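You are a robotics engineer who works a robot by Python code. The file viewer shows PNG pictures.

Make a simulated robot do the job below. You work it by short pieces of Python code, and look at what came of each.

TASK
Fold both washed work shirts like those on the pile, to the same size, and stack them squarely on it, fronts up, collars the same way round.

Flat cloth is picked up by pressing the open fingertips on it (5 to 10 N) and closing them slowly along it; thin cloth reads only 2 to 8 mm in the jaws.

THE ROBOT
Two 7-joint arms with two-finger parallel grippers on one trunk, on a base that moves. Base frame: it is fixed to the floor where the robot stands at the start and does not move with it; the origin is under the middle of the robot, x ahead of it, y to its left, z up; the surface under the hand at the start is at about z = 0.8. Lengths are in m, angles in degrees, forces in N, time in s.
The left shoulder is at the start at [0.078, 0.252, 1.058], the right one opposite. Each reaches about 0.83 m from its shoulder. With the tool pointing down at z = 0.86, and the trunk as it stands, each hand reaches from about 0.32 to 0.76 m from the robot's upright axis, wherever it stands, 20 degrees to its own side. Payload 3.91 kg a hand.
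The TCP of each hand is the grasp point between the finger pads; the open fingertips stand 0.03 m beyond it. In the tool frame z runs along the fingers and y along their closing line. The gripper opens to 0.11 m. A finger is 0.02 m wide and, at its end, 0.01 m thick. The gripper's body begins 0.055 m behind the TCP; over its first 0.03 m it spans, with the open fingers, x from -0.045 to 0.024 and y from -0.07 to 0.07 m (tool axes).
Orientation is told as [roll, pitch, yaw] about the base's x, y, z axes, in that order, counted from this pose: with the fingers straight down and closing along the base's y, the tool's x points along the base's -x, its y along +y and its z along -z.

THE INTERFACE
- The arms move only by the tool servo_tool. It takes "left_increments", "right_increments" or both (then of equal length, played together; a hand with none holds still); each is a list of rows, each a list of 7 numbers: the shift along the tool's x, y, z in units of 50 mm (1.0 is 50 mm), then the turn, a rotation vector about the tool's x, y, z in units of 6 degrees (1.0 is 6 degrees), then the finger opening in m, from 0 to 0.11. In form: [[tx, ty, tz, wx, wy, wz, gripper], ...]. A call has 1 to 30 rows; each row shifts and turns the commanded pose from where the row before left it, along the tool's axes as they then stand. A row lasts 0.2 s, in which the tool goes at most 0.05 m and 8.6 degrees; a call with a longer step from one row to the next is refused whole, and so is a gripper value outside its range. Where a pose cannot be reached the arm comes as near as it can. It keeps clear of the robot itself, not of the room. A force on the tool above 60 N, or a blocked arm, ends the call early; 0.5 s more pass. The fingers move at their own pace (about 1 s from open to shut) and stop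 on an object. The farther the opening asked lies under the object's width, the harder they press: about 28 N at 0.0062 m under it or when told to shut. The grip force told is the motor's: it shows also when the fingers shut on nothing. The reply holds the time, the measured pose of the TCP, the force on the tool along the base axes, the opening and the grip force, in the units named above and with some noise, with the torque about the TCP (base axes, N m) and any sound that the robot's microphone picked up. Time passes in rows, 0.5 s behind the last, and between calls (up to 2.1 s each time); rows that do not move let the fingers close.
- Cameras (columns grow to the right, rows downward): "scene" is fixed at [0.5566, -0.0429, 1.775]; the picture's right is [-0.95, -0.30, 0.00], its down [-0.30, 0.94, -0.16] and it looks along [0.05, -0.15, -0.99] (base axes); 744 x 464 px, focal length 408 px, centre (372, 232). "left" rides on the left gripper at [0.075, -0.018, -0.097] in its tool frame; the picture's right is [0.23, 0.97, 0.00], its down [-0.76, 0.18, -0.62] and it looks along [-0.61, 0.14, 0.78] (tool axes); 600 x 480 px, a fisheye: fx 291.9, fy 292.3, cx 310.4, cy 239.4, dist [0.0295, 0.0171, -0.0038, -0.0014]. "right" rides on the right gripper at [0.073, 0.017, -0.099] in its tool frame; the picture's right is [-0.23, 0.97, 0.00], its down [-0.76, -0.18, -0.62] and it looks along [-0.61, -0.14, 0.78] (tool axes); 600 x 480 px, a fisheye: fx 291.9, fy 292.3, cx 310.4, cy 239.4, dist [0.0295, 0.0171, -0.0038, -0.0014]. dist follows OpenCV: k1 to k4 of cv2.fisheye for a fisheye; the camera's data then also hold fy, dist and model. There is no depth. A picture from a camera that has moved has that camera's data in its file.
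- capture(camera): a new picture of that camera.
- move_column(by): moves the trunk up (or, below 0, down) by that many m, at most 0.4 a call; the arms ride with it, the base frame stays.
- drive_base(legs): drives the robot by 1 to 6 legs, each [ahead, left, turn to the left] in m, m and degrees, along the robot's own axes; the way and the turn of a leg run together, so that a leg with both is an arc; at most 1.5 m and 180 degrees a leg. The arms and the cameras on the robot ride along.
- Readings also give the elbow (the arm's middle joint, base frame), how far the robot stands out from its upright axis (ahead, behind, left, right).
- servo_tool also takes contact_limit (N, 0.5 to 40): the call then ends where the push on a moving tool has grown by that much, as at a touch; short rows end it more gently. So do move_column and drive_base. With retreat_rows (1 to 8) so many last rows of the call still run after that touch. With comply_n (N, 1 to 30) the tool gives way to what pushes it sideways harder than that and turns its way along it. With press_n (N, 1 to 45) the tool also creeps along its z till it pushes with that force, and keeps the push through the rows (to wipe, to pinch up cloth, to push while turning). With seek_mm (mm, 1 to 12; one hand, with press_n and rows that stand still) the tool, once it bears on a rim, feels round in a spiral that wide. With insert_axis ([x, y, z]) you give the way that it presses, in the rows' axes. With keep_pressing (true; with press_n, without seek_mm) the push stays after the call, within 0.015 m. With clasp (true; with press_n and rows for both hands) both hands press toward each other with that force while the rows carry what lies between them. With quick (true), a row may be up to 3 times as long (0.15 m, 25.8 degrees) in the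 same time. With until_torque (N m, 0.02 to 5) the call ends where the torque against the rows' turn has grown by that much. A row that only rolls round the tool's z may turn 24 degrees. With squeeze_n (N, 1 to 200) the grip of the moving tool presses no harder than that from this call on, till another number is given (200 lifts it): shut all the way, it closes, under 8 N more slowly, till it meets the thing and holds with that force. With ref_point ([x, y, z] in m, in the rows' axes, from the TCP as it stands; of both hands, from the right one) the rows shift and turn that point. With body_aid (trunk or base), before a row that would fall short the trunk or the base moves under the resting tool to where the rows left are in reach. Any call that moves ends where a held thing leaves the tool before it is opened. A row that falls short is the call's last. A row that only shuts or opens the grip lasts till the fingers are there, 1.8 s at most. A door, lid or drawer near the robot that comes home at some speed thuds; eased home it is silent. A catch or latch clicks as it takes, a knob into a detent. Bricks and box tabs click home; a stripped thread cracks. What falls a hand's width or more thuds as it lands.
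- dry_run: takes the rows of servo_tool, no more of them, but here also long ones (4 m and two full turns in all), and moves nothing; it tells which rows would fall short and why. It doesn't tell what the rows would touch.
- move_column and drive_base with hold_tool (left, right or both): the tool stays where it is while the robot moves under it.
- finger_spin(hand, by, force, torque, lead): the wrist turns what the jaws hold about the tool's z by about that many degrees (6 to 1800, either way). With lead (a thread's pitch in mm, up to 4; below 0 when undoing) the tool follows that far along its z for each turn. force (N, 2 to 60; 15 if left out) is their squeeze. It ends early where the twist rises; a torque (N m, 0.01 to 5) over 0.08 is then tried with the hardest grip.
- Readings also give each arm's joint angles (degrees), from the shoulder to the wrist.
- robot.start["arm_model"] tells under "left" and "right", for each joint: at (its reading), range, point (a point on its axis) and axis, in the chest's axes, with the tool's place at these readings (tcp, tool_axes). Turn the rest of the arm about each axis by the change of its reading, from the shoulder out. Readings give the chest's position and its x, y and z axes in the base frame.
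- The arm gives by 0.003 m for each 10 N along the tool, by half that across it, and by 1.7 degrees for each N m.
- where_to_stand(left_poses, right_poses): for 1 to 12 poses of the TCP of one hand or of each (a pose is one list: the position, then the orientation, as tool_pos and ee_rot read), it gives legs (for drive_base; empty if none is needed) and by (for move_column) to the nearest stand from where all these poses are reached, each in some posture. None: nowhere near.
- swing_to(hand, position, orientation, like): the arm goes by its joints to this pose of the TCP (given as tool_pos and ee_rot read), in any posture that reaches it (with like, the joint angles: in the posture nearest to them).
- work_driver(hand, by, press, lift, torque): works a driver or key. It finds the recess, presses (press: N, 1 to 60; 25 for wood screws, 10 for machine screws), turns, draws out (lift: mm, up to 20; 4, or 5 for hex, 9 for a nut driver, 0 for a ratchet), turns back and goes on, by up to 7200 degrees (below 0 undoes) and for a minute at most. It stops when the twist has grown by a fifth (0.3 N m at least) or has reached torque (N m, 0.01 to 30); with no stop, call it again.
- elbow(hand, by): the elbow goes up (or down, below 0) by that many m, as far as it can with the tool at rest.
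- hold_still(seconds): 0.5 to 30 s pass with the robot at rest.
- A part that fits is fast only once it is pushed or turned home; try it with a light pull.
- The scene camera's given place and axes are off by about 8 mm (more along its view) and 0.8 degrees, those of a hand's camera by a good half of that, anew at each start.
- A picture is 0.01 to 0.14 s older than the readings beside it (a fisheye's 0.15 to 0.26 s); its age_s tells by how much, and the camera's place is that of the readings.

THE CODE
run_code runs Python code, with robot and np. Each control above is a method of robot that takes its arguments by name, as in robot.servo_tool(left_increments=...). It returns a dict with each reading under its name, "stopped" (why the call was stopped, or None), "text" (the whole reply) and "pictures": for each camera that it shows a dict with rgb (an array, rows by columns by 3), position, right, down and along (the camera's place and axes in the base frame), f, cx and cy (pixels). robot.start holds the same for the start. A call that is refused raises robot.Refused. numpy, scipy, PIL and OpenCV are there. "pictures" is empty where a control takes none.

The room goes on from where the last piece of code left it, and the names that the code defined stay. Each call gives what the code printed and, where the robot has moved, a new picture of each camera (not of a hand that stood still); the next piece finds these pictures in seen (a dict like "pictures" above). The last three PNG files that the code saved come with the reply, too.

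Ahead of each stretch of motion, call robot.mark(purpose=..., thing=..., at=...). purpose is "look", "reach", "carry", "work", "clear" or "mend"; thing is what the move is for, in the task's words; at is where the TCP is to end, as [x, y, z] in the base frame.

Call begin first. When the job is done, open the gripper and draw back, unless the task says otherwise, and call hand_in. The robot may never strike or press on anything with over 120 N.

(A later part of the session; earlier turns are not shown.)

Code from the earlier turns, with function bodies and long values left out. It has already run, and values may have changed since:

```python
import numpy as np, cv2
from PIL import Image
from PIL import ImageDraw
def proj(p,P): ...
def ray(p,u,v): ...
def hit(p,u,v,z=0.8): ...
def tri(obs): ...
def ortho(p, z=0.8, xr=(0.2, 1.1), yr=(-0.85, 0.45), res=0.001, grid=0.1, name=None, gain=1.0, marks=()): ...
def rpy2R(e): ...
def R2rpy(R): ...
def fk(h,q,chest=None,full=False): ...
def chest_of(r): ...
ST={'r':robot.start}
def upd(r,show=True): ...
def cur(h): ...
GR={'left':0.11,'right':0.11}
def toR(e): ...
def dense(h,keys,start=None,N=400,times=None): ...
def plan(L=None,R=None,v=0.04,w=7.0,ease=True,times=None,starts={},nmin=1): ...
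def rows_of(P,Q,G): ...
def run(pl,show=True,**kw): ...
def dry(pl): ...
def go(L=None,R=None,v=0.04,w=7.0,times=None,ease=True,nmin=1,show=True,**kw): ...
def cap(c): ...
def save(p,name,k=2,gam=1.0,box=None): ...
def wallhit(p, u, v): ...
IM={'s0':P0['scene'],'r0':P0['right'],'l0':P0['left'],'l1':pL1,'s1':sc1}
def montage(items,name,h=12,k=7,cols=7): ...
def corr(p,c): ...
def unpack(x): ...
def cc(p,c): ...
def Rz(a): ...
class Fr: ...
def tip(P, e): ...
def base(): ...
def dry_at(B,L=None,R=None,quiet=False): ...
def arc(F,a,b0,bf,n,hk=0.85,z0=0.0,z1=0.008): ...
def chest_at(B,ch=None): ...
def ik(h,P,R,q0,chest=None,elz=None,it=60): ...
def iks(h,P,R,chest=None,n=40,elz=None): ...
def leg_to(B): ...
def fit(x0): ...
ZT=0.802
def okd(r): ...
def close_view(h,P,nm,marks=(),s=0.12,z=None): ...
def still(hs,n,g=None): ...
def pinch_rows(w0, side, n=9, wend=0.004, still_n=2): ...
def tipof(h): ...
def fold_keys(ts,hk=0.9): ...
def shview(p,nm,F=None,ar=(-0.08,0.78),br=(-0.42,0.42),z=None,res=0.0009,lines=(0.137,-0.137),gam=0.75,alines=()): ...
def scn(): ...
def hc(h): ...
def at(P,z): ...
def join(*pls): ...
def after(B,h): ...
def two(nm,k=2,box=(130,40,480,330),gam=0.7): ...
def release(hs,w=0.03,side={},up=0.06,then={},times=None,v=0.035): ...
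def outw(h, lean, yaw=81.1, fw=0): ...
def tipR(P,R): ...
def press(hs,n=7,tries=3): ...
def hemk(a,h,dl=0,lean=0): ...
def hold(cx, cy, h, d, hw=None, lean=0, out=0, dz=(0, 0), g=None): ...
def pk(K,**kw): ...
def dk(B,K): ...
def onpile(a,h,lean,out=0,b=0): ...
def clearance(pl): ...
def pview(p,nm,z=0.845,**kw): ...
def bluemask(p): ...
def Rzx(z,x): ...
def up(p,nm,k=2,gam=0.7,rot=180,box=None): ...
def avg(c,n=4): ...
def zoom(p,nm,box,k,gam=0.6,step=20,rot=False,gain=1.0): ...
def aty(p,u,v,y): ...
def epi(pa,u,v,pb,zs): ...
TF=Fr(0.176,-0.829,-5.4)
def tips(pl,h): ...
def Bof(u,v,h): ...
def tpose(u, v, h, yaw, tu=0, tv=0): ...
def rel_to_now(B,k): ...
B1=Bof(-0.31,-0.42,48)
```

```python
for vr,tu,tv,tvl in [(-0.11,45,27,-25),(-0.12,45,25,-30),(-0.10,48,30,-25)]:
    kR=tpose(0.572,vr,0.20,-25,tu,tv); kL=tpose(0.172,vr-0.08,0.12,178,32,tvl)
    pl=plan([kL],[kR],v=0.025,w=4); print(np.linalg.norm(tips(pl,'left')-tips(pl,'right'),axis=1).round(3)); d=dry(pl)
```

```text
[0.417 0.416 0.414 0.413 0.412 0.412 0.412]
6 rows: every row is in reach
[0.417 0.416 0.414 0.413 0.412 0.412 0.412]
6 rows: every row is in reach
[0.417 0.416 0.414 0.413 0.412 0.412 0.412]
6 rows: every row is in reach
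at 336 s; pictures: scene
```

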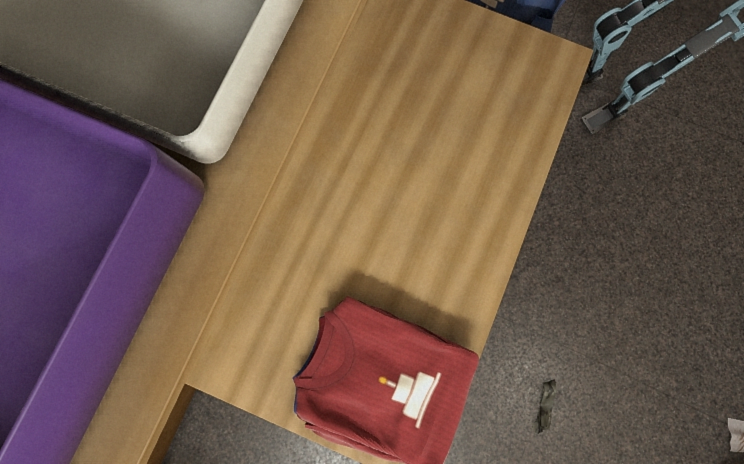

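```python
kR=tpose(0.553,-0.11,0.20,-25,43,26); kL=tpose(0.153,-0.19,0.12,178,32,-25)
pl=plan([kL],[kR],v=0.025,w=4); d=dry(pl)
if okd(d):
    B2=Bof(-0.31,0.24,48)
    robot.mark(purpose='work',thing='blue shirt, draw it flat onto the table',at=TF(0.53,0.53,1.02).tolist())
    r=run(pl)
    if not r['stopped']:
        r=upd(robot.drive_base(legs=[leg_to(B2)]))
        for h in ('left','right'): print(h,TF.inv(tipof(h)).round(3))
        print(TF.inv(base()[:2]),base()[2]-TF.th)
```

```text
5 rows: every row is in reach
t 337.0 stopped: None
  left [0.298, -1.0216, 0.9455] [23.6, 30.3, 178.9] F [2.1, -0.5, -0.6] w 0.005 g 4.3 q [139.3, 2.5, -103.7, 87.8, -69.5, 40.7, 30.1] el [-0.041, -0.775, 1.1492]
  right [0.6957, -1.001, 1.0224] [39.9, -26.2, -40.1] F [-2.7, -1.0, -0.3] w 0.0027 g 28.1 q [137.9, 35.1, -105.4, 49.8, 74.6, -55.7, 94.5] el [0.3711, -1.2891, 1.1281]
   left joints allow a turn about the tool's z of: [200.0, -190.0] | right joints allow a turn about the tool's z of: [80.0, -260.0] | robot x, y, heading: [-0.176, -1.22, 42.1] | stops so far: 1
t 341.5 stopped: None
  left [0.3643, -0.353, 0.945] [24.2, 30.4, 179.1] F [1.9, -0.1, -0.2] w 0.005 g 4.8 q [139.0, 2.8, -103.6, 87.9, -69.5, 40.4, 29.9] el [0.0252, -0.1057, 1.148]
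  right [0.7623, -0.3329, 1.0225] [39.8, -26.3, -40.2] F [-2.8, -0.8, -0.2] w 0.0027 g 28.7 q [137.9, 35.0, -105.4, 49.4, 74.7, -55.8, 94.3] el [0.4371, -0.6211, 1.128]
   robot x, y, heading: [-0.1067, -0.5529, 42.0] | stops so far: 1
left [0.157 0.48  0.916]
right [0.556 0.559 0.997]
[-0.30742867  0.24827024  0.        ] 47.4
at 342 s; pictures: scene, right, left
```

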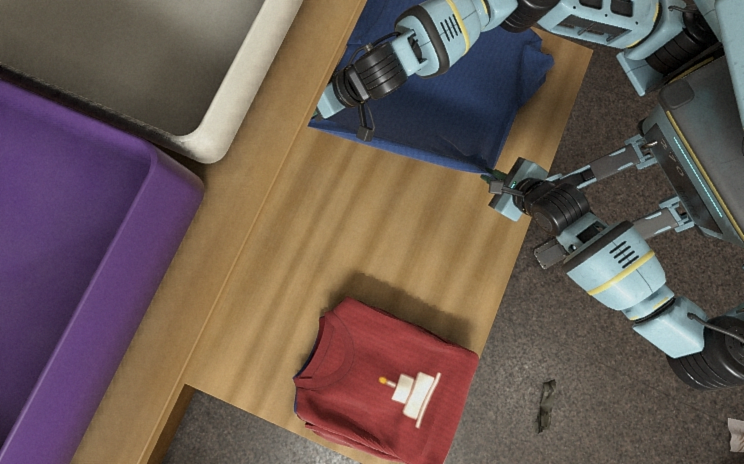

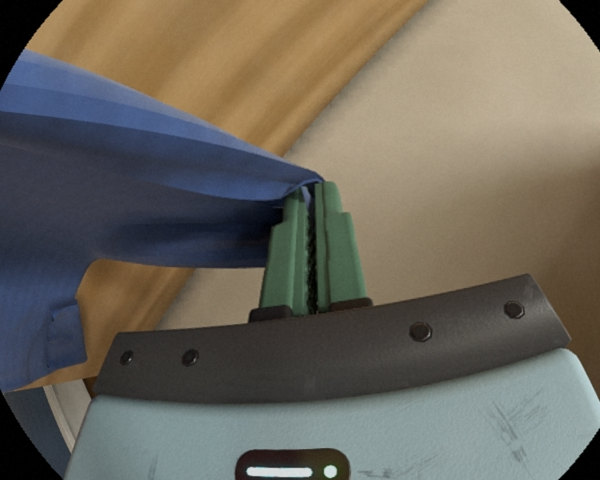

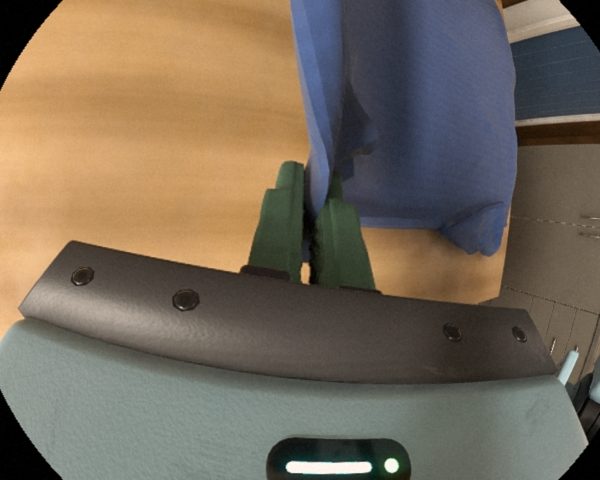

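```python
def tview(p,nm,ur=(-0.1,0.8),vr=(-0.1,0.9),z=None,res=0.0009,gam=0.7,lines=(),alines=()): shview(p,nm,TF,ur,vr,z,res,lines,gam,alines)
IM['lR']=avg('left',3); IM['rR']=avg('right',3); IM['sR']=avg('scene',3)
tview(IM['sR'],'a.png'); tview(IM['lR'],'b.png',gam=0.7); tview(IM['rR'],'c.png',gam=0.6)
```

```text
at 342 s; pictures: a.png, b.png, c.png
```

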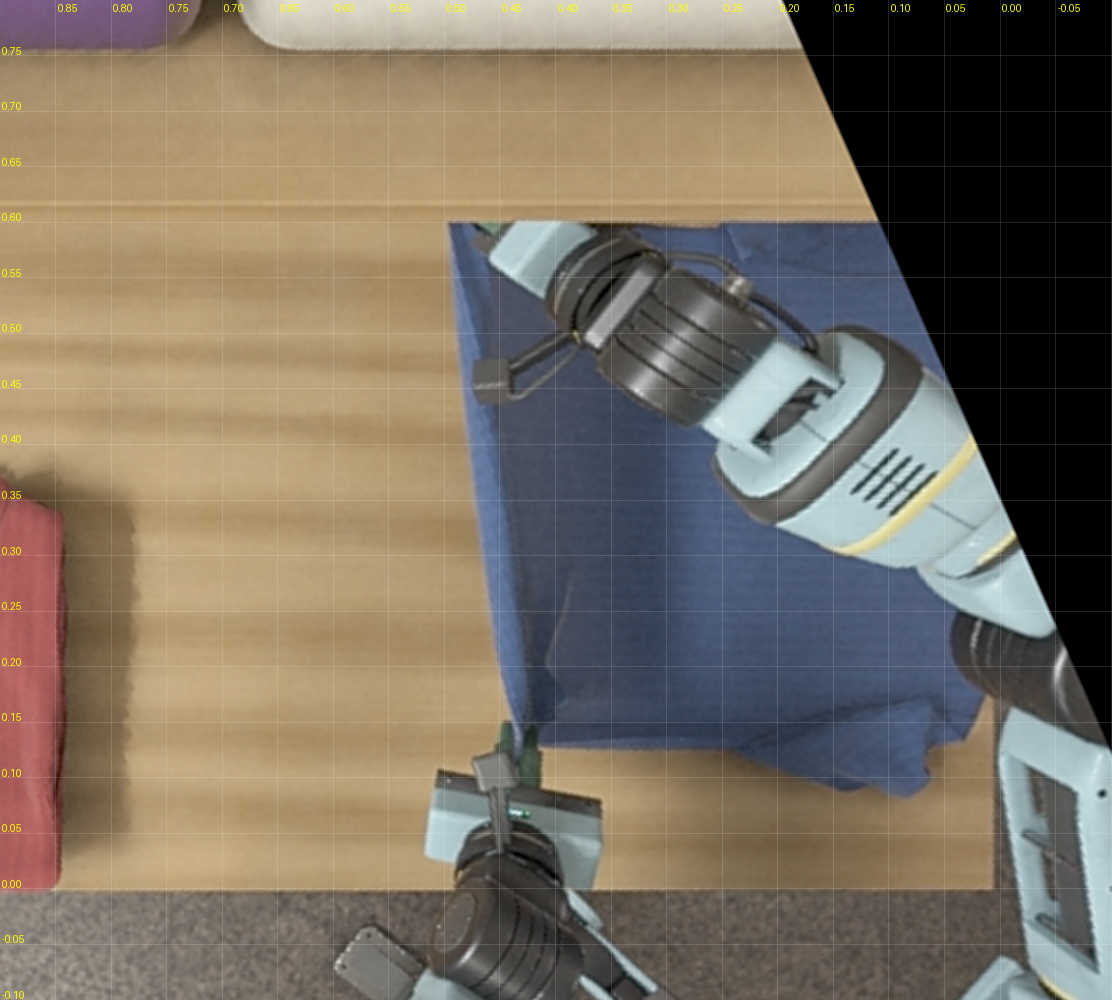

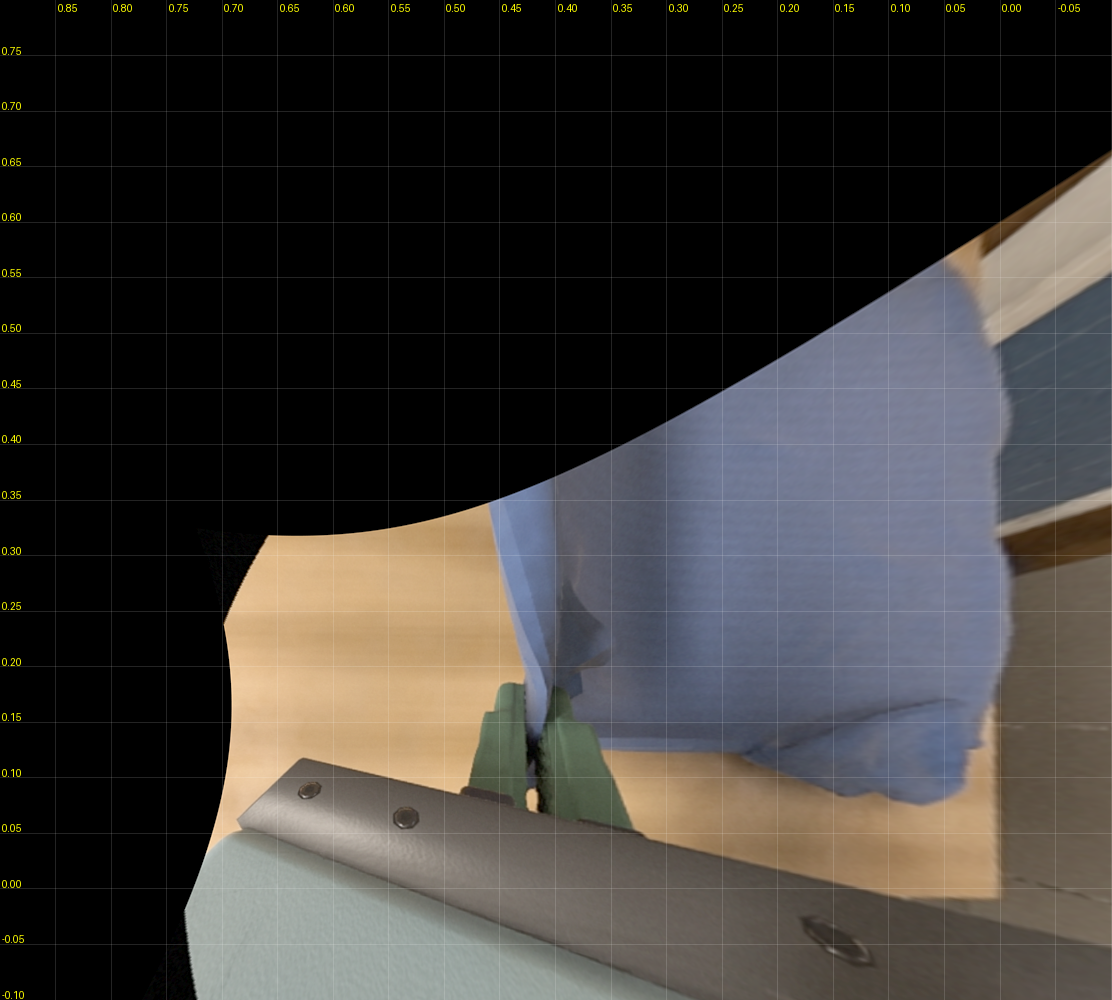

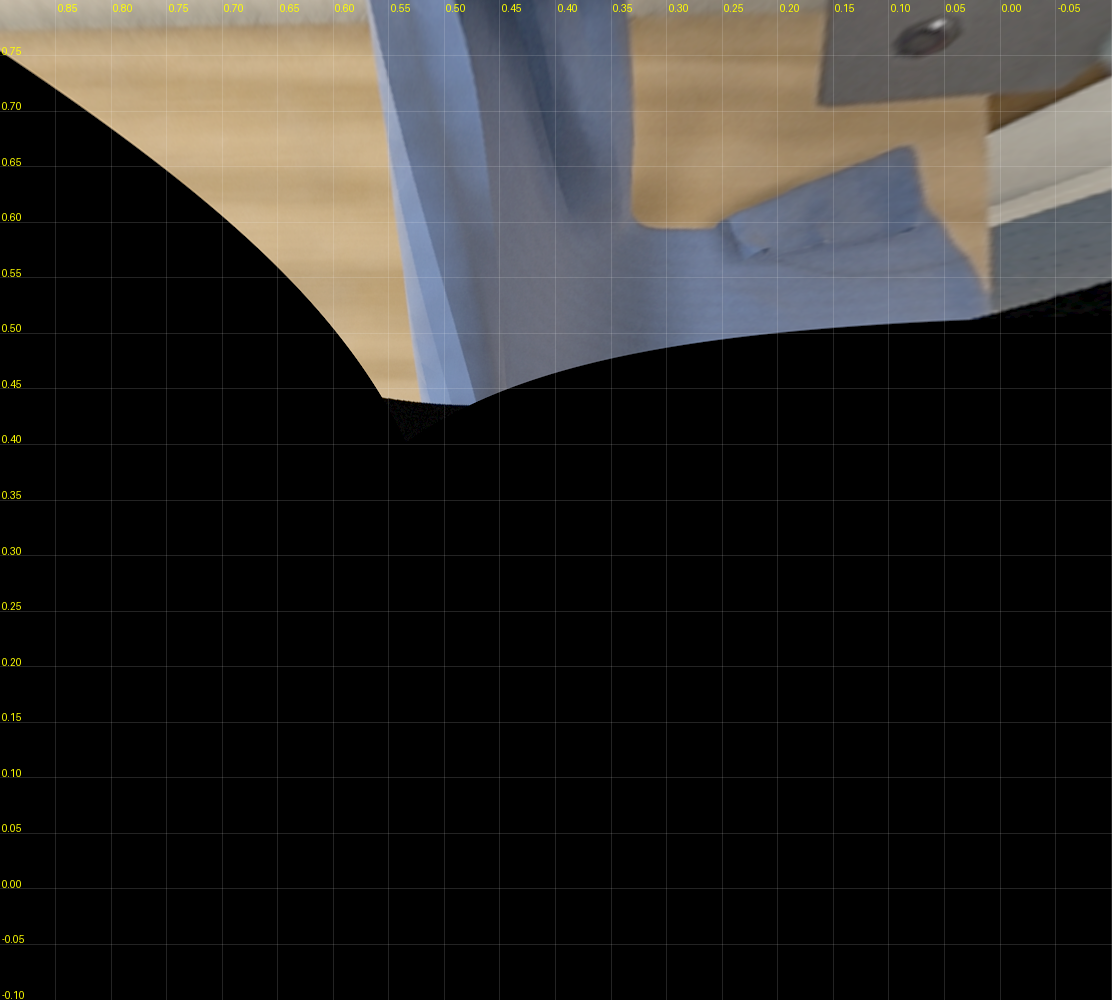

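```python
kR=tpose(0.562,0.56,0.045,-70,40,20); kL=tpose(0.157,0.468,0.04,178,28,-28)
pl=plan([kL],[kR],v=0.03,w=6); print(np.linalg.norm(tips(pl,'left')-tips(pl,'right'),axis=1).round(3)); d=dry(pl)
if okd(d):
    B3=Bof(-0.307,0.398,47.4)
    robot.mark(purpose='work',thing='blue shirt, draw it flat onto the table',at=TF(0.54,0.70,0.87).tolist())
    r=run(pl)
    if not r['stopped']:
        r=upd(robot.drive_base(legs=[leg_to(B3)]))
        for h in ('left','right'): print(h,TF.inv(tipof(h)).round(3))
        print(TF.inv(base()[:2]),base()[2]-TF.th)
        IM['lS']=avg('left',3); IM['rS']=avg('right',3); IM['sS']=avg('scene',3)
        tview(IM['sS'],'a.png'); tview(IM['lS'],'b.png',gam=0.7); tview(IM['rS'],'c.png',gam=0.6)
```

```text
[0.412 0.411 0.411 0.41  0.41  0.41  0.41  0.411 0.412 0.412]
9 rows: every row is in reach
t 344.5 stopped: None
  left [0.3651, -0.3656, 0.866] [26.7, 26.0, 179.0] F [2.4, -0.3, 0.0] w 0.005 g 5.0 q [129.3, -0.3, -106.7, 83.4, -70.3, 38.7, 25.8] el [0.0431, -0.114, 1.096]
  right [0.7691, -0.3328, 0.8692] [42.8, 2.2, -74.4] F [-2.7, -0.7, 0.5] w 0.0027 g 28.5 q [121.0, 31.4, -101.5, 42.1, 67.4, -48.2, 141.8] el [0.437, -0.5959, 1.0519]
   left joints allow a turn about the tool's z of: [200.0, -170.0] | right joints allow a turn about the tool's z of: [30.0, -310.0] | robot x, y, heading: [-0.106, -0.5558, 42.0] | stops so far: 1
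t 346.6 stopped: None
  left [0.3769, -0.2107, 0.8661] [27.0, 26.0, 179.2] F [2.0, -0.4, -0.3] w 0.005 g 4.7 q [129.1, -0.2, -106.5, 83.3, -70.1, 38.8, 25.5] el [0.0539, 0.04, 1.096]
  right [0.7805, -0.1773, 0.8692] [42.7, 2.2, -74.2] F [-2.5, -1.1, 0.3] w 0.0027 g 27.9 q [121.0, 31.3, -101.5, 42.1, 67.4, -48.2, 141.7] el [0.4491, -0.4408, 1.0521]
   robot x, y, heading: [-0.1016, -0.3973, 42.0] | stops so far: 1
left [0.155 0.622 0.838]
right [0.559 0.714 0.847]
[-0.31699456  0.40365963  0.        ] 47.4
at 347 s; pictures: scene, right, left, a.png, b.png, c.png
```

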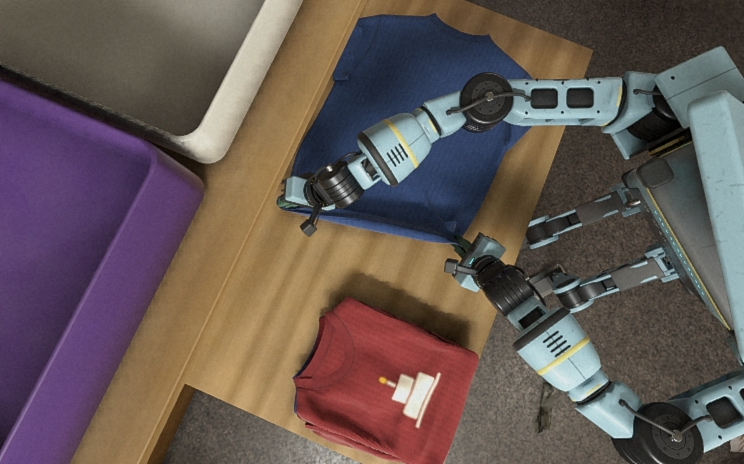

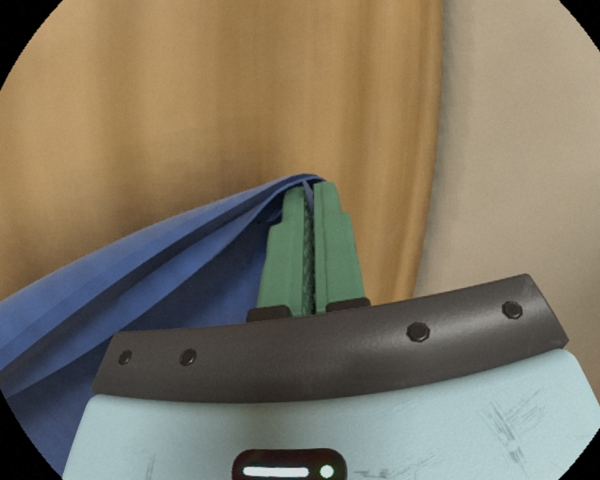

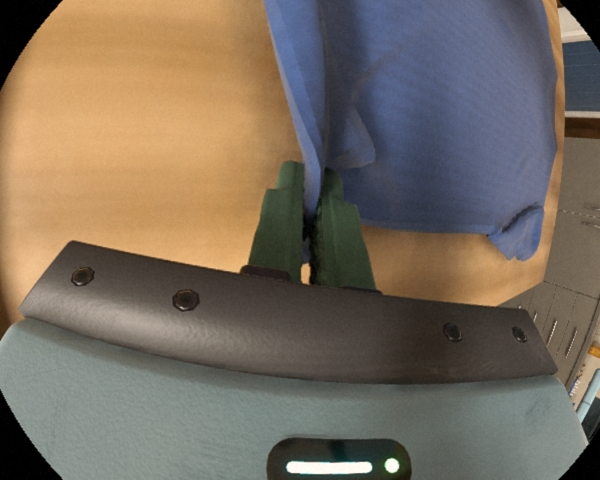

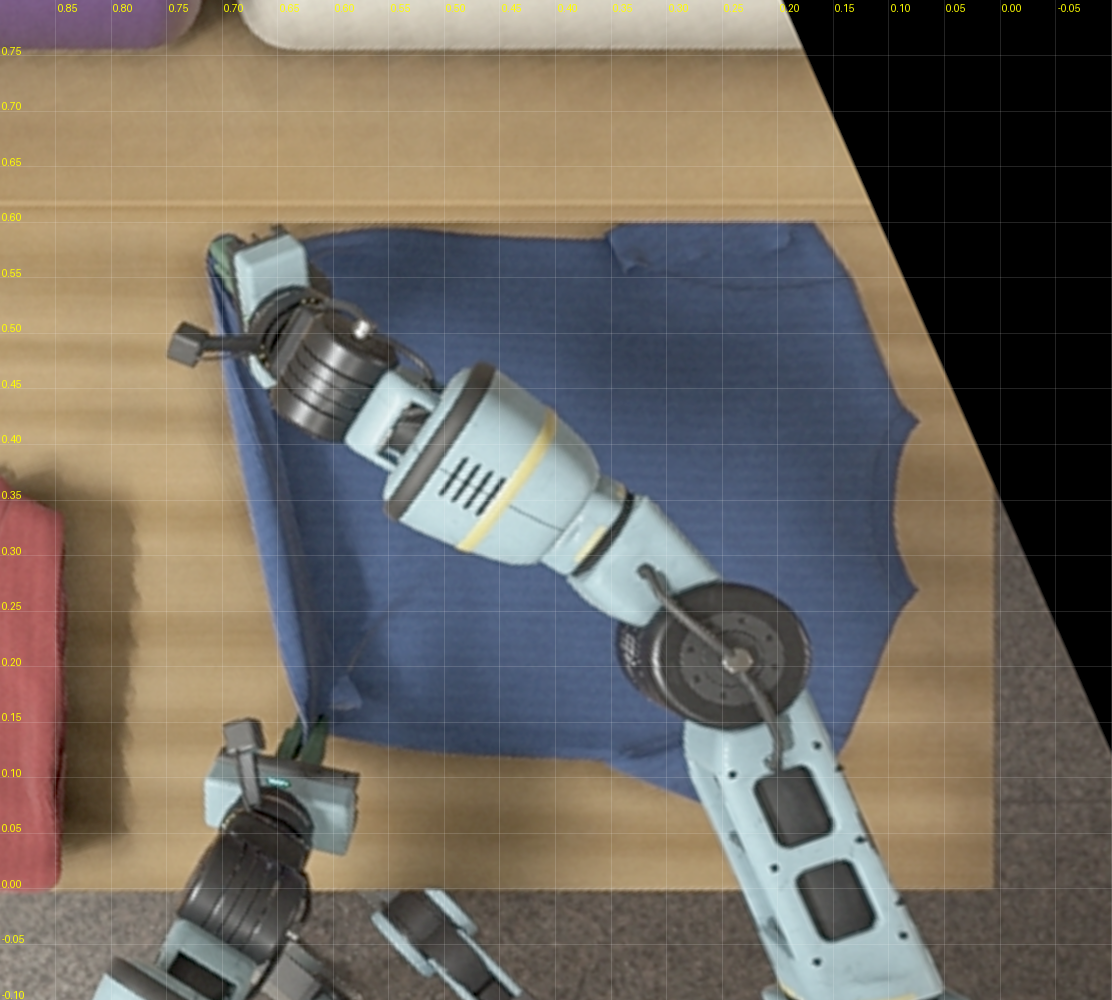

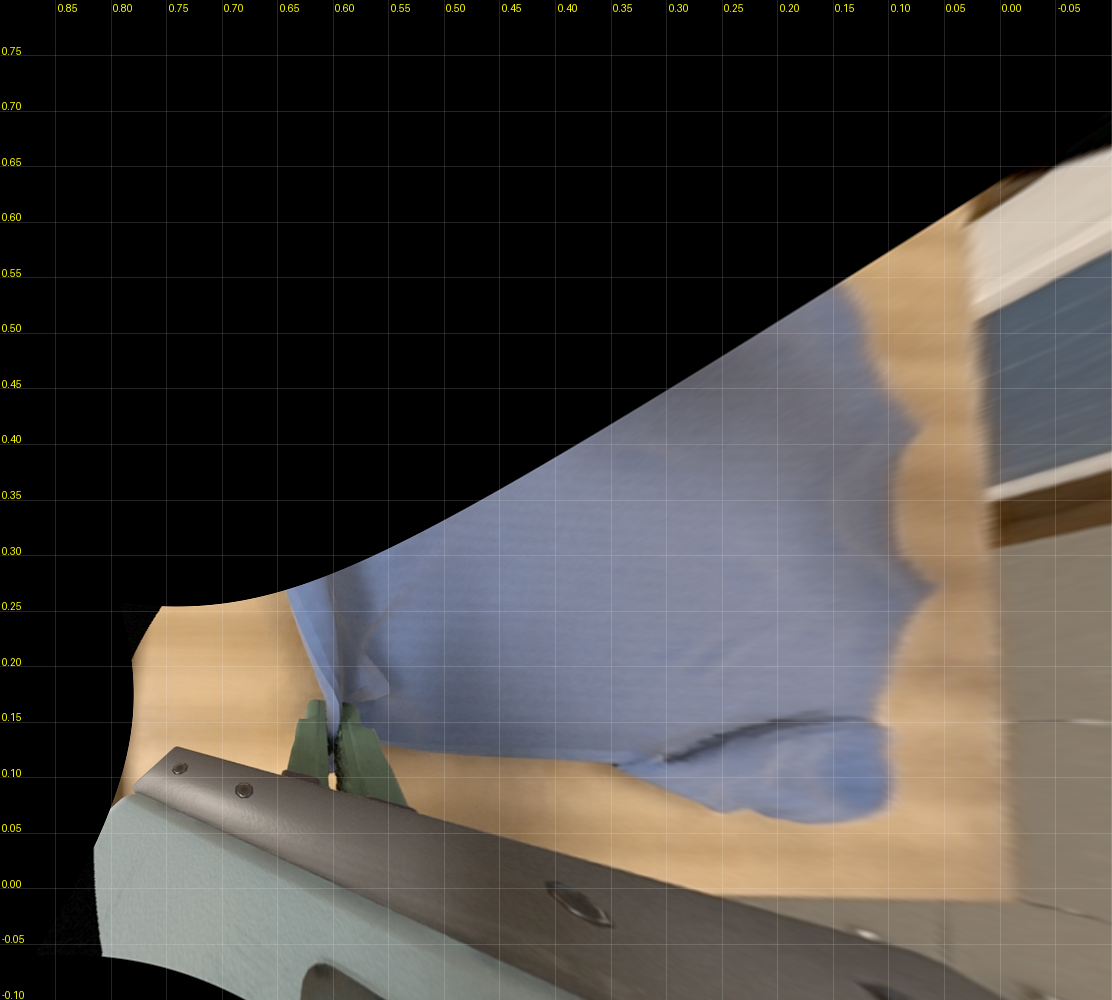

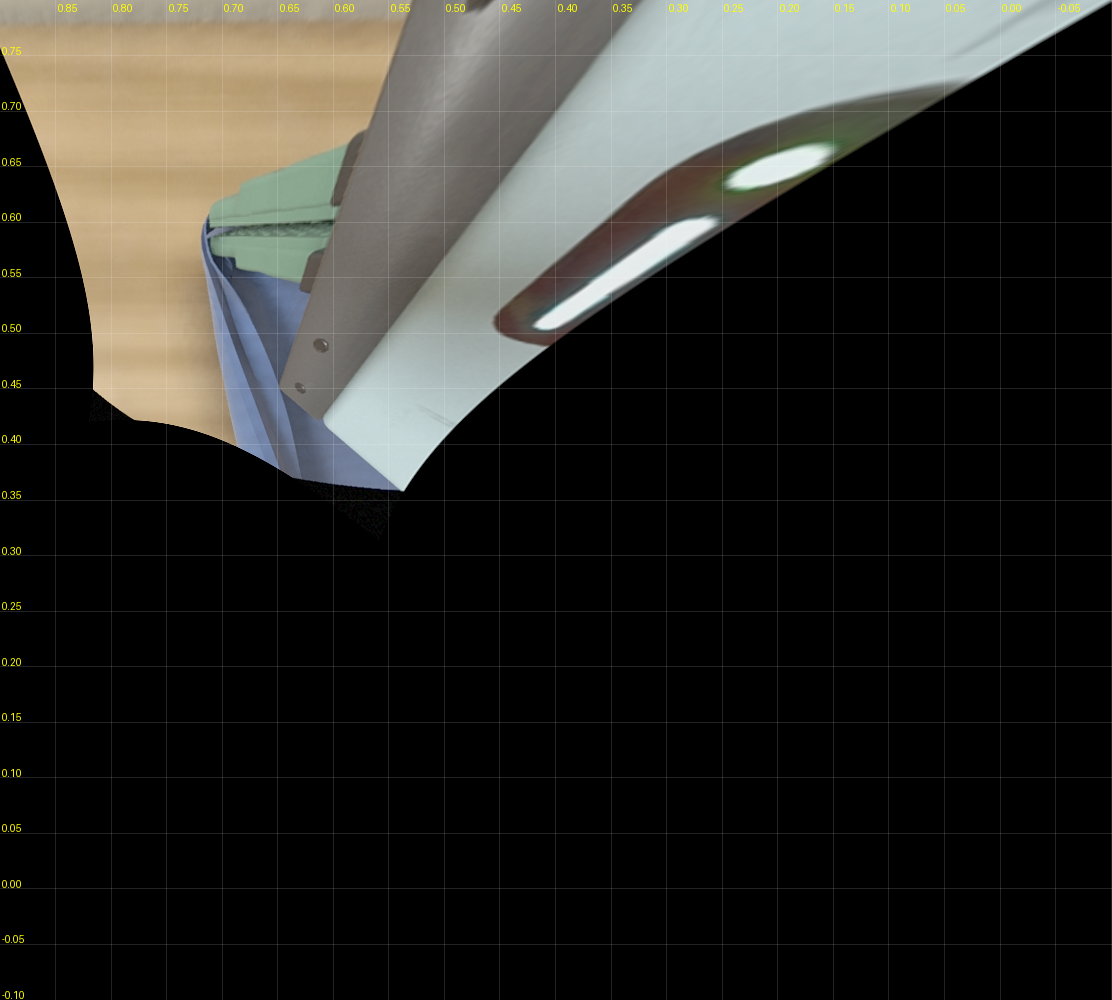

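```python
k1=tpose(0.153,0.628,0.014,178,26,-26); k2=tpose(0.153,0.645,0.016,178,26,-26); k3=tpose(0.135,0.635,0.085,178,20,-22)
robot.mark(purpose='clear',thing='blue shirt, near hem fold',at=k3[0].tolist())
a=plan([k1],None,v=0.015,ease=False,nmin=2)
b_=plan([k2+(0.04,)],None,v=1,ease=False,nmin=3,starts={'left':k1})
GR['left']=0.04; c=plan([k3+(0.04,)],None,v=0.03,starts={'left':k2}); GR['left']=0
pl=join(join(a,b_),c); d=dry(pl)
if okd(d):
    r=run(pl)
    IM['lT']=avg('left',3); IM['sT']=avg('scene',3)
    tview(IM['lT'],'a.png',ur=(0.05,0.35),vr=(0.45,0.8),res=0.00035,z=ZT+0.01); tview(IM['sT'],'b.png',ur=(0.0,0.65),vr=(0.45,0.8),res=0.0006,z=ZT+0.01)
```

```text
9 rows: every row is in reach
t 349.4 stopped: None
  left [0.3618, -0.1983, 0.9133] [21.4, 19.8, 176.4] F [0.3, -0.6, 0.1] w 0.04 g 0.0 q [135.5, 0.0, -103.6, 83.1, -65.6, 50.9, 26.3] el [0.0501, 0.0369, 1.1341]
  right [0.7804, -0.1773, 0.8692] [42.8, 2.2, -74.3] F [-0.9, -0.9, 0.1] w 0.0027 g 27.7 q [121.0, 31.4, -101.6, 42.3, 67.2, -48.2, 142.0] el [0.4491, -0.4408, 1.0521]
   left joints allow a turn about the tool's z of: [200.0, -170.0] | robot x, y, heading: [-0.1016, -0.3969, 42.0] | stops so far: 1
at 349 s; pictures: scene, left, a.png, b.png
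```

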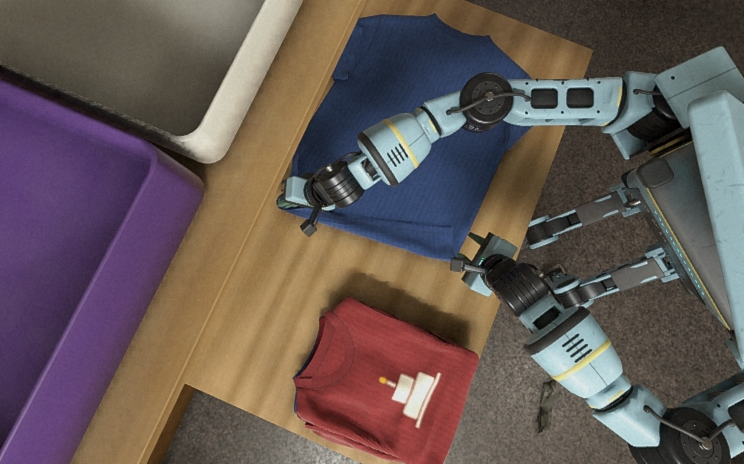

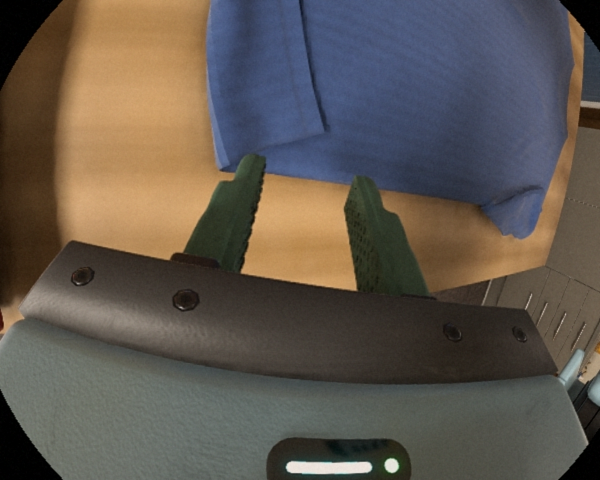

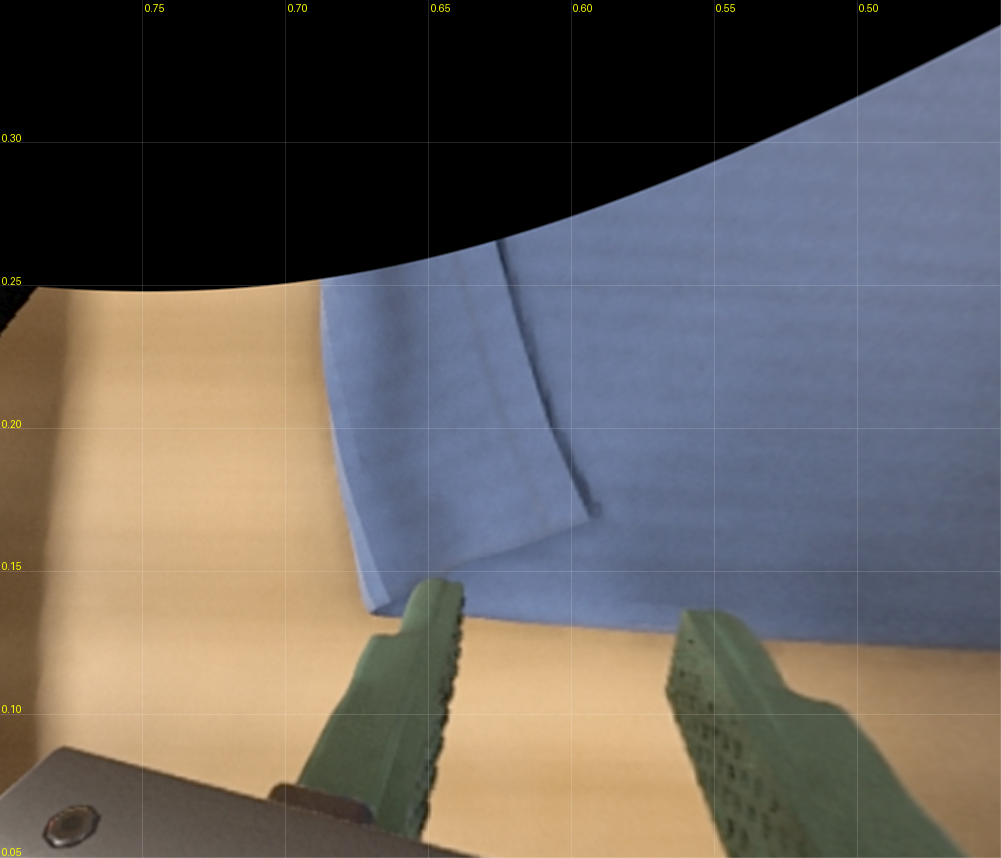

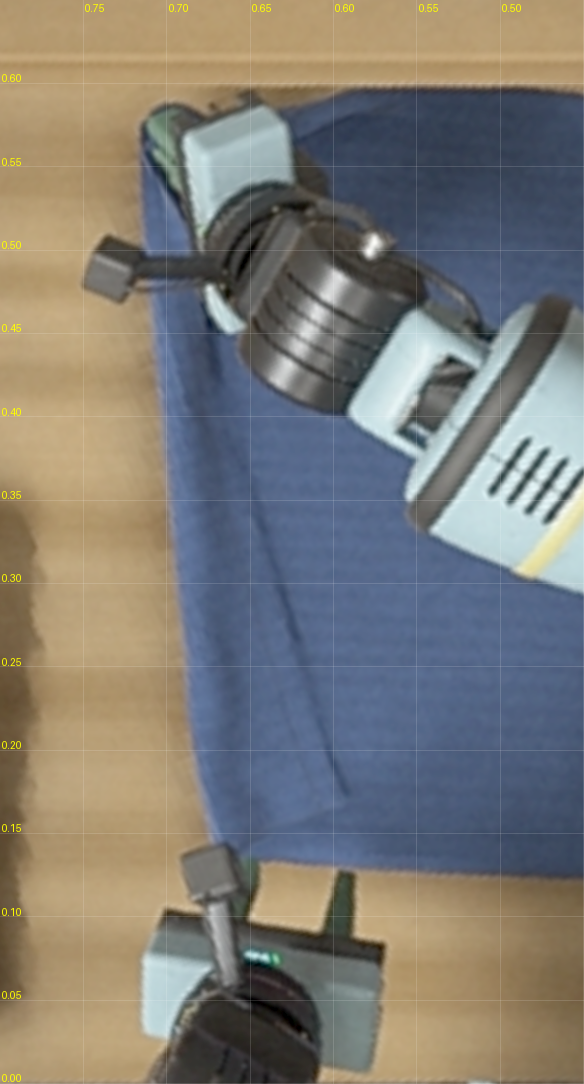

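```python
def ppose(u,v,h,cl,tilt,F=None):
    # pinch pose in frame F: contact line's middle at (u,v), tool y along direction cl, fingers tilted by 'tilt' toward cl-90 (about the closing axis)
    F=F or TF; Rr=F.R@rpy2R([0,-tilt,cl-90]); dv=Rz(cl-90)@np.array([1.,0,0])*0.01*np.cos(np.radians(tilt))*np.sign(tilt)*min(1,abs(tilt)/6)
    return tip(F(u+dv[0],v+dv[1],ZT+h),Rr)
C1=np.array([0.168,0.592]); dg=np.array([np.cos(np.radians(65)),np.sin(np.radians(65))]); c0=C1+0.030*dg
for tl in (-22,-30):
    k=ppose(*c0,0.016,245,tl); print(k[1][:,2].round(2),TF.inv(k[0]).round(3))
    k0=(k[0]-0.035*k[1][:,2],k[1])
    pl=plan([k0+(0.036,),k+(0.036,)],None,v=0.02,w=5); d=dry(pl)
```

```text
[ 0.32 -0.19 -0.93] [0.179 0.62  0.85 ]
9 rows: every row is in reach
[ 0.43 -0.25 -0.87] [0.175 0.622 0.849]
9 rows: every row is in reach
at 349 s; pictures: scene
```

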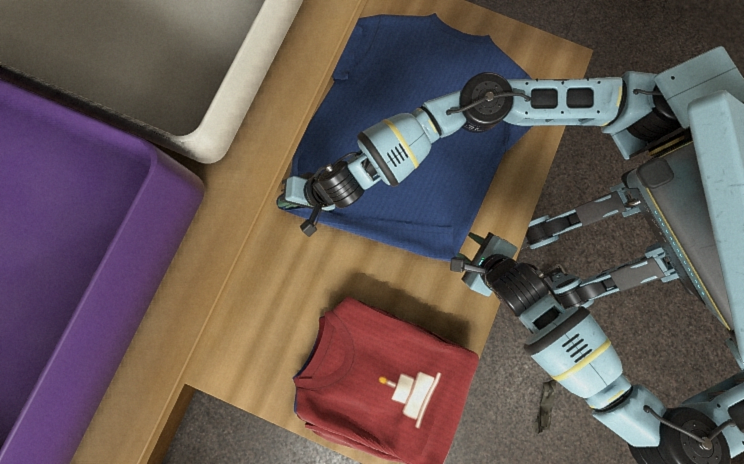

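```python
kc=ppose(*c0,0.006,245,-22); k=(kc[0]-0.011*kc[1][:,2],kc[1]); k0=(k[0]-0.03*k[1][:,2],k[1])
robot.mark(purpose='reach',thing='blue shirt, folded-over hem corner',at=k[0].tolist())
r=go([k0+(0.036,),k+(0.036,)],None,v=0.02,w=5)
def fview(h,nm,s=0.07,z=None,ahead=0.0):
    p=avg(h,3); P,Rr=cur(h); w=ST['r'][h+'_gripper_width']; z=ZT+0.006 if z is None else z
    t=P+0.03*Rr[:,2]; low=-np.sign(Rr[2,0]) if abs(Rr[2,0])>0.1 else 0
    t=t+Rr[:,2]*((z-(t[2]-0.01*abs(Rr[2,0])))/Rr[2,2]); c=TF.inv(t); res=s/350
    ur=(c[0]-s,c[0]+s); vr=(c[1]-s*1.3,c[1]+s*1.3); shview(p,nm,TF,ur,vr,z,res,(),0.65,())
    I=Image.open(nm); D=ImageDraw.Draw(I)
    for sg in (1,-1):
        pts=[TF.inv(t+Rr[:,1]*sg*(w/2+a)+Rr[:,0]*b) for a,b in((0,-0.01),(0.01,-0.01),(0.01,0.01),(0,0.01),(0,-0.01))]
        D.line([((vr[1]-q[1])/res,(ur[1]-q[0])/res) for q in pts],fill=(255,60,60),width=1)
    I.save(nm); print(h,'lands at',c.round(4)); return p
IM['lU']=fview('left','a.png',z=ZT+0.008)
```

```text
t 352.1 stopped: None
  left [0.4098, -0.2267, 0.8492] [0.3, 21.4, 149.6] F [0.2, -0.4, 0.3] w 0.0371 g 0.1 q [122.7, -13.0, -97.8, 68.3, -89.7, 61.6, 9.2] el [0.0939, -0.023, 1.0629]
  right [0.7805, -0.1774, 0.8693] [42.8, 2.2, -74.3] F [-1.1, -0.7, 0.3] w 0.0027 g 27.8 q [120.9, 31.4, -101.4, 42.2, 67.1, -48.2, 141.9] el [0.4491, -0.4408, 1.0521]
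   left joints allow a turn about the tool's z of: [180.0, -160.0] | robot x, y, heading: [-0.1016, -0.3969, 42.0] | stops so far: 1
left lands at [0.1886 0.6156 0.8136]
at 352 s; pictures: scene, left, a.png
```

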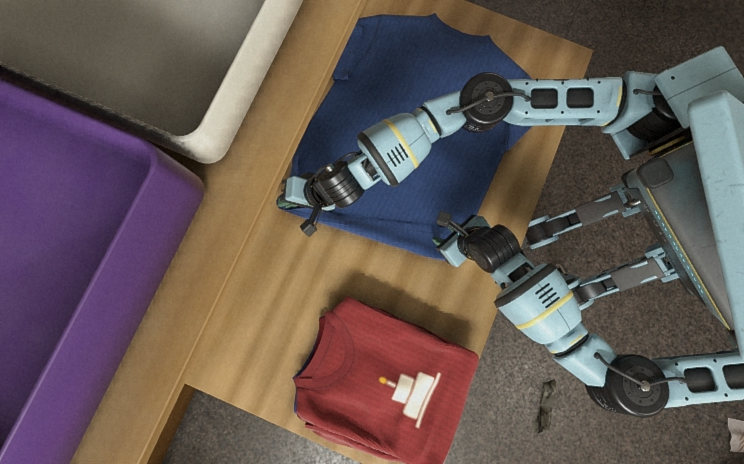

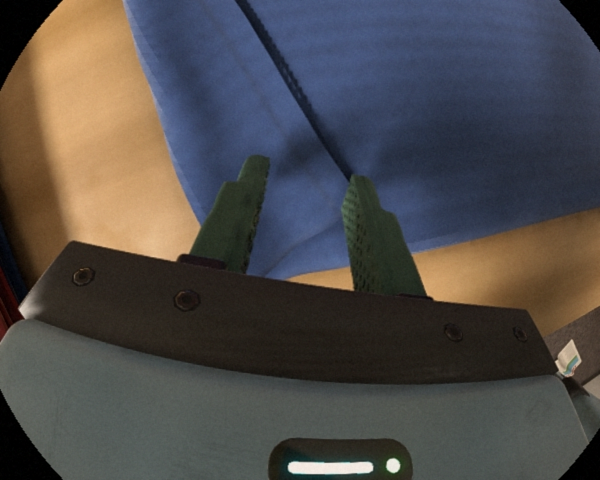

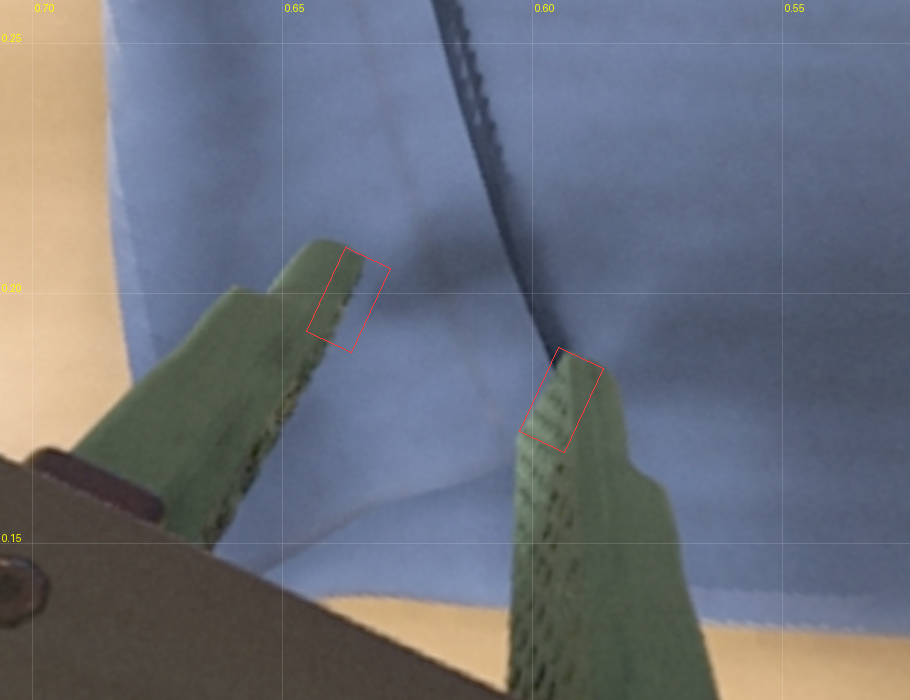

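```python
p,R_=cur('left')
robot.mark(purpose='reach',thing='blue shirt, folded-over hem corner',at=(p+0.01*R_[:,2]).tolist())
go([(p+TF.R@np.array([0.004,0.001,0])+0.004*R_[:,2],R_,0.036)],None,v=0.02,ease=False,show=False)
press(['left'],5)
r=upd(robot.servo_tool(left_increments=pinch_rows(0.036,-1),press_n=5)); GR['left']=0
print(TF.inv(tipof('left')))
```

```text
t 356.7 stopped: None
  left [0.4192, -0.2293, 0.833] [0.2, 21.6, 149.6] F [0.2, -0.3, 5.1] w 0.0351 g 0.1 q [119.7, -14.9, -97.5, 64.3, -91.6, 61.3, 7.3] el [0.0979, -0.0339, 1.0471]
  right [0.78, -0.1775, 0.8697] [42.8, 2.2, -74.3] F [-0.8, -0.5, 0.2] w 0.0027 g 27.3 q [120.9, 31.4, -101.4, 42.3, 67.1, -48.2, 142.0] el [0.449, -0.4421, 1.0519]
   left joints allow a turn about the tool's z of: [30.0, -160.0] | robot x, y, heading: [-0.1016, -0.3969, 42.0] | stops so far: 1
t 359.2 stopped: None
  left [0.4274, -0.2175, 0.8321] [0.6, 21.9, 149.6] F [-0.9, -1.4, 5.7] w 0.0021 g 28.0 q [119.0, -14.9, -96.7, 61.1, -90.6, 61.5, 3.6] el [0.0981, -0.034, 1.0439]
  right [0.7798, -0.1778, 0.8702] [42.8, 2.2, -74.3] F [-1.0, -0.7, 0.4] w 0.0027 g 27.8 q [120.9, 31.4, -101.4, 42.3, 67.1, -48.2, 142.0] el [0.449, -0.4421, 1.0519]
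   left joints allow a turn about the tool's z of: [130.0, -170.0] | robot x, y, heading: [-0.1016, -0.3969, 42.0] | stops so far: 1
[0.20274497 0.62743157 0.80053656]
at 359 s; pictures: scene, left
```

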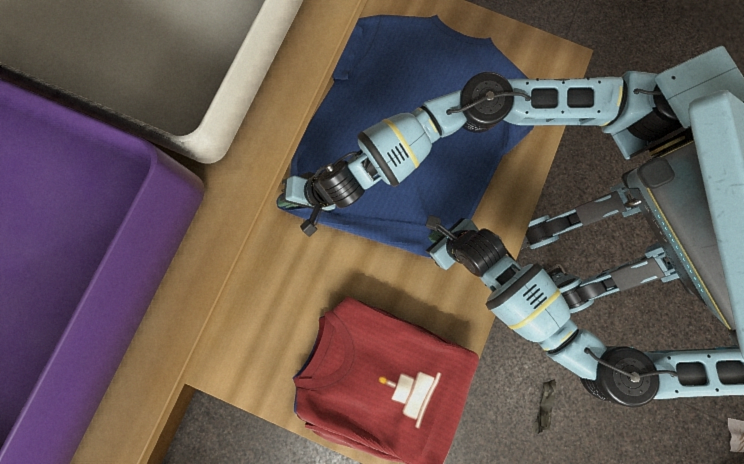

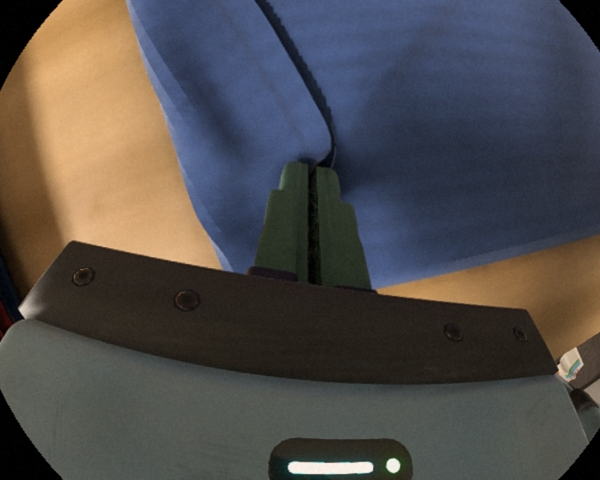

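```python
K=[ppose(0.192,0.64,0.03,252,-22),ppose(0.178,0.685,0.05,272,-22),ppose(0.156,0.728,0.022,295,-15)]
K=[K[0],K[1],tpose(0.160,0.728,0.024,205,15,-15)]
pl=plan(K,None,v=0.022,w=6); d=dry(pl)
if okd(d):
    robot.mark(purpose='work',thing='blue shirt, unfold the hem corner',at=K[-1][0].tolist())
    r=run(pl)
    IM['lV']=avg('left',3); IM['sV']=avg('scene',3)
    tview(IM['sV'],'b.png',ur=(0.0,0.65),vr=(0.45,0.85),res=0.0006,z=ZT+0.01)
```

```text
12 rows: every row is in reach
t 362.3 stopped: None
  left [0.3972, -0.1104, 0.8526] [19.0, 7.2, -159.1] F [1.8, -1.1, 0.0] w 0.0021 g 28.5 q [119.3, -1.6, -91.9, 64.0, -82.5, 68.9, 41.1] el [0.061, 0.033, 1.0469]
  right [0.7801, -0.1775, 0.8697] [42.7, 2.2, -74.3] F [-1.9, -0.5, 0.2] w 0.0027 g 27.5 q [120.9, 31.4, -101.4, 42.4, 67.2, -48.3, 142.0] el [0.4498, -0.4421, 1.052]
   left joints allow a turn about the tool's z of: [210.0, -130.0] | robot x, y, heading: [-0.1016, -0.3969, 42.0] | stops so far: 1
at 363 s; pictures: scene, left, b.png
```

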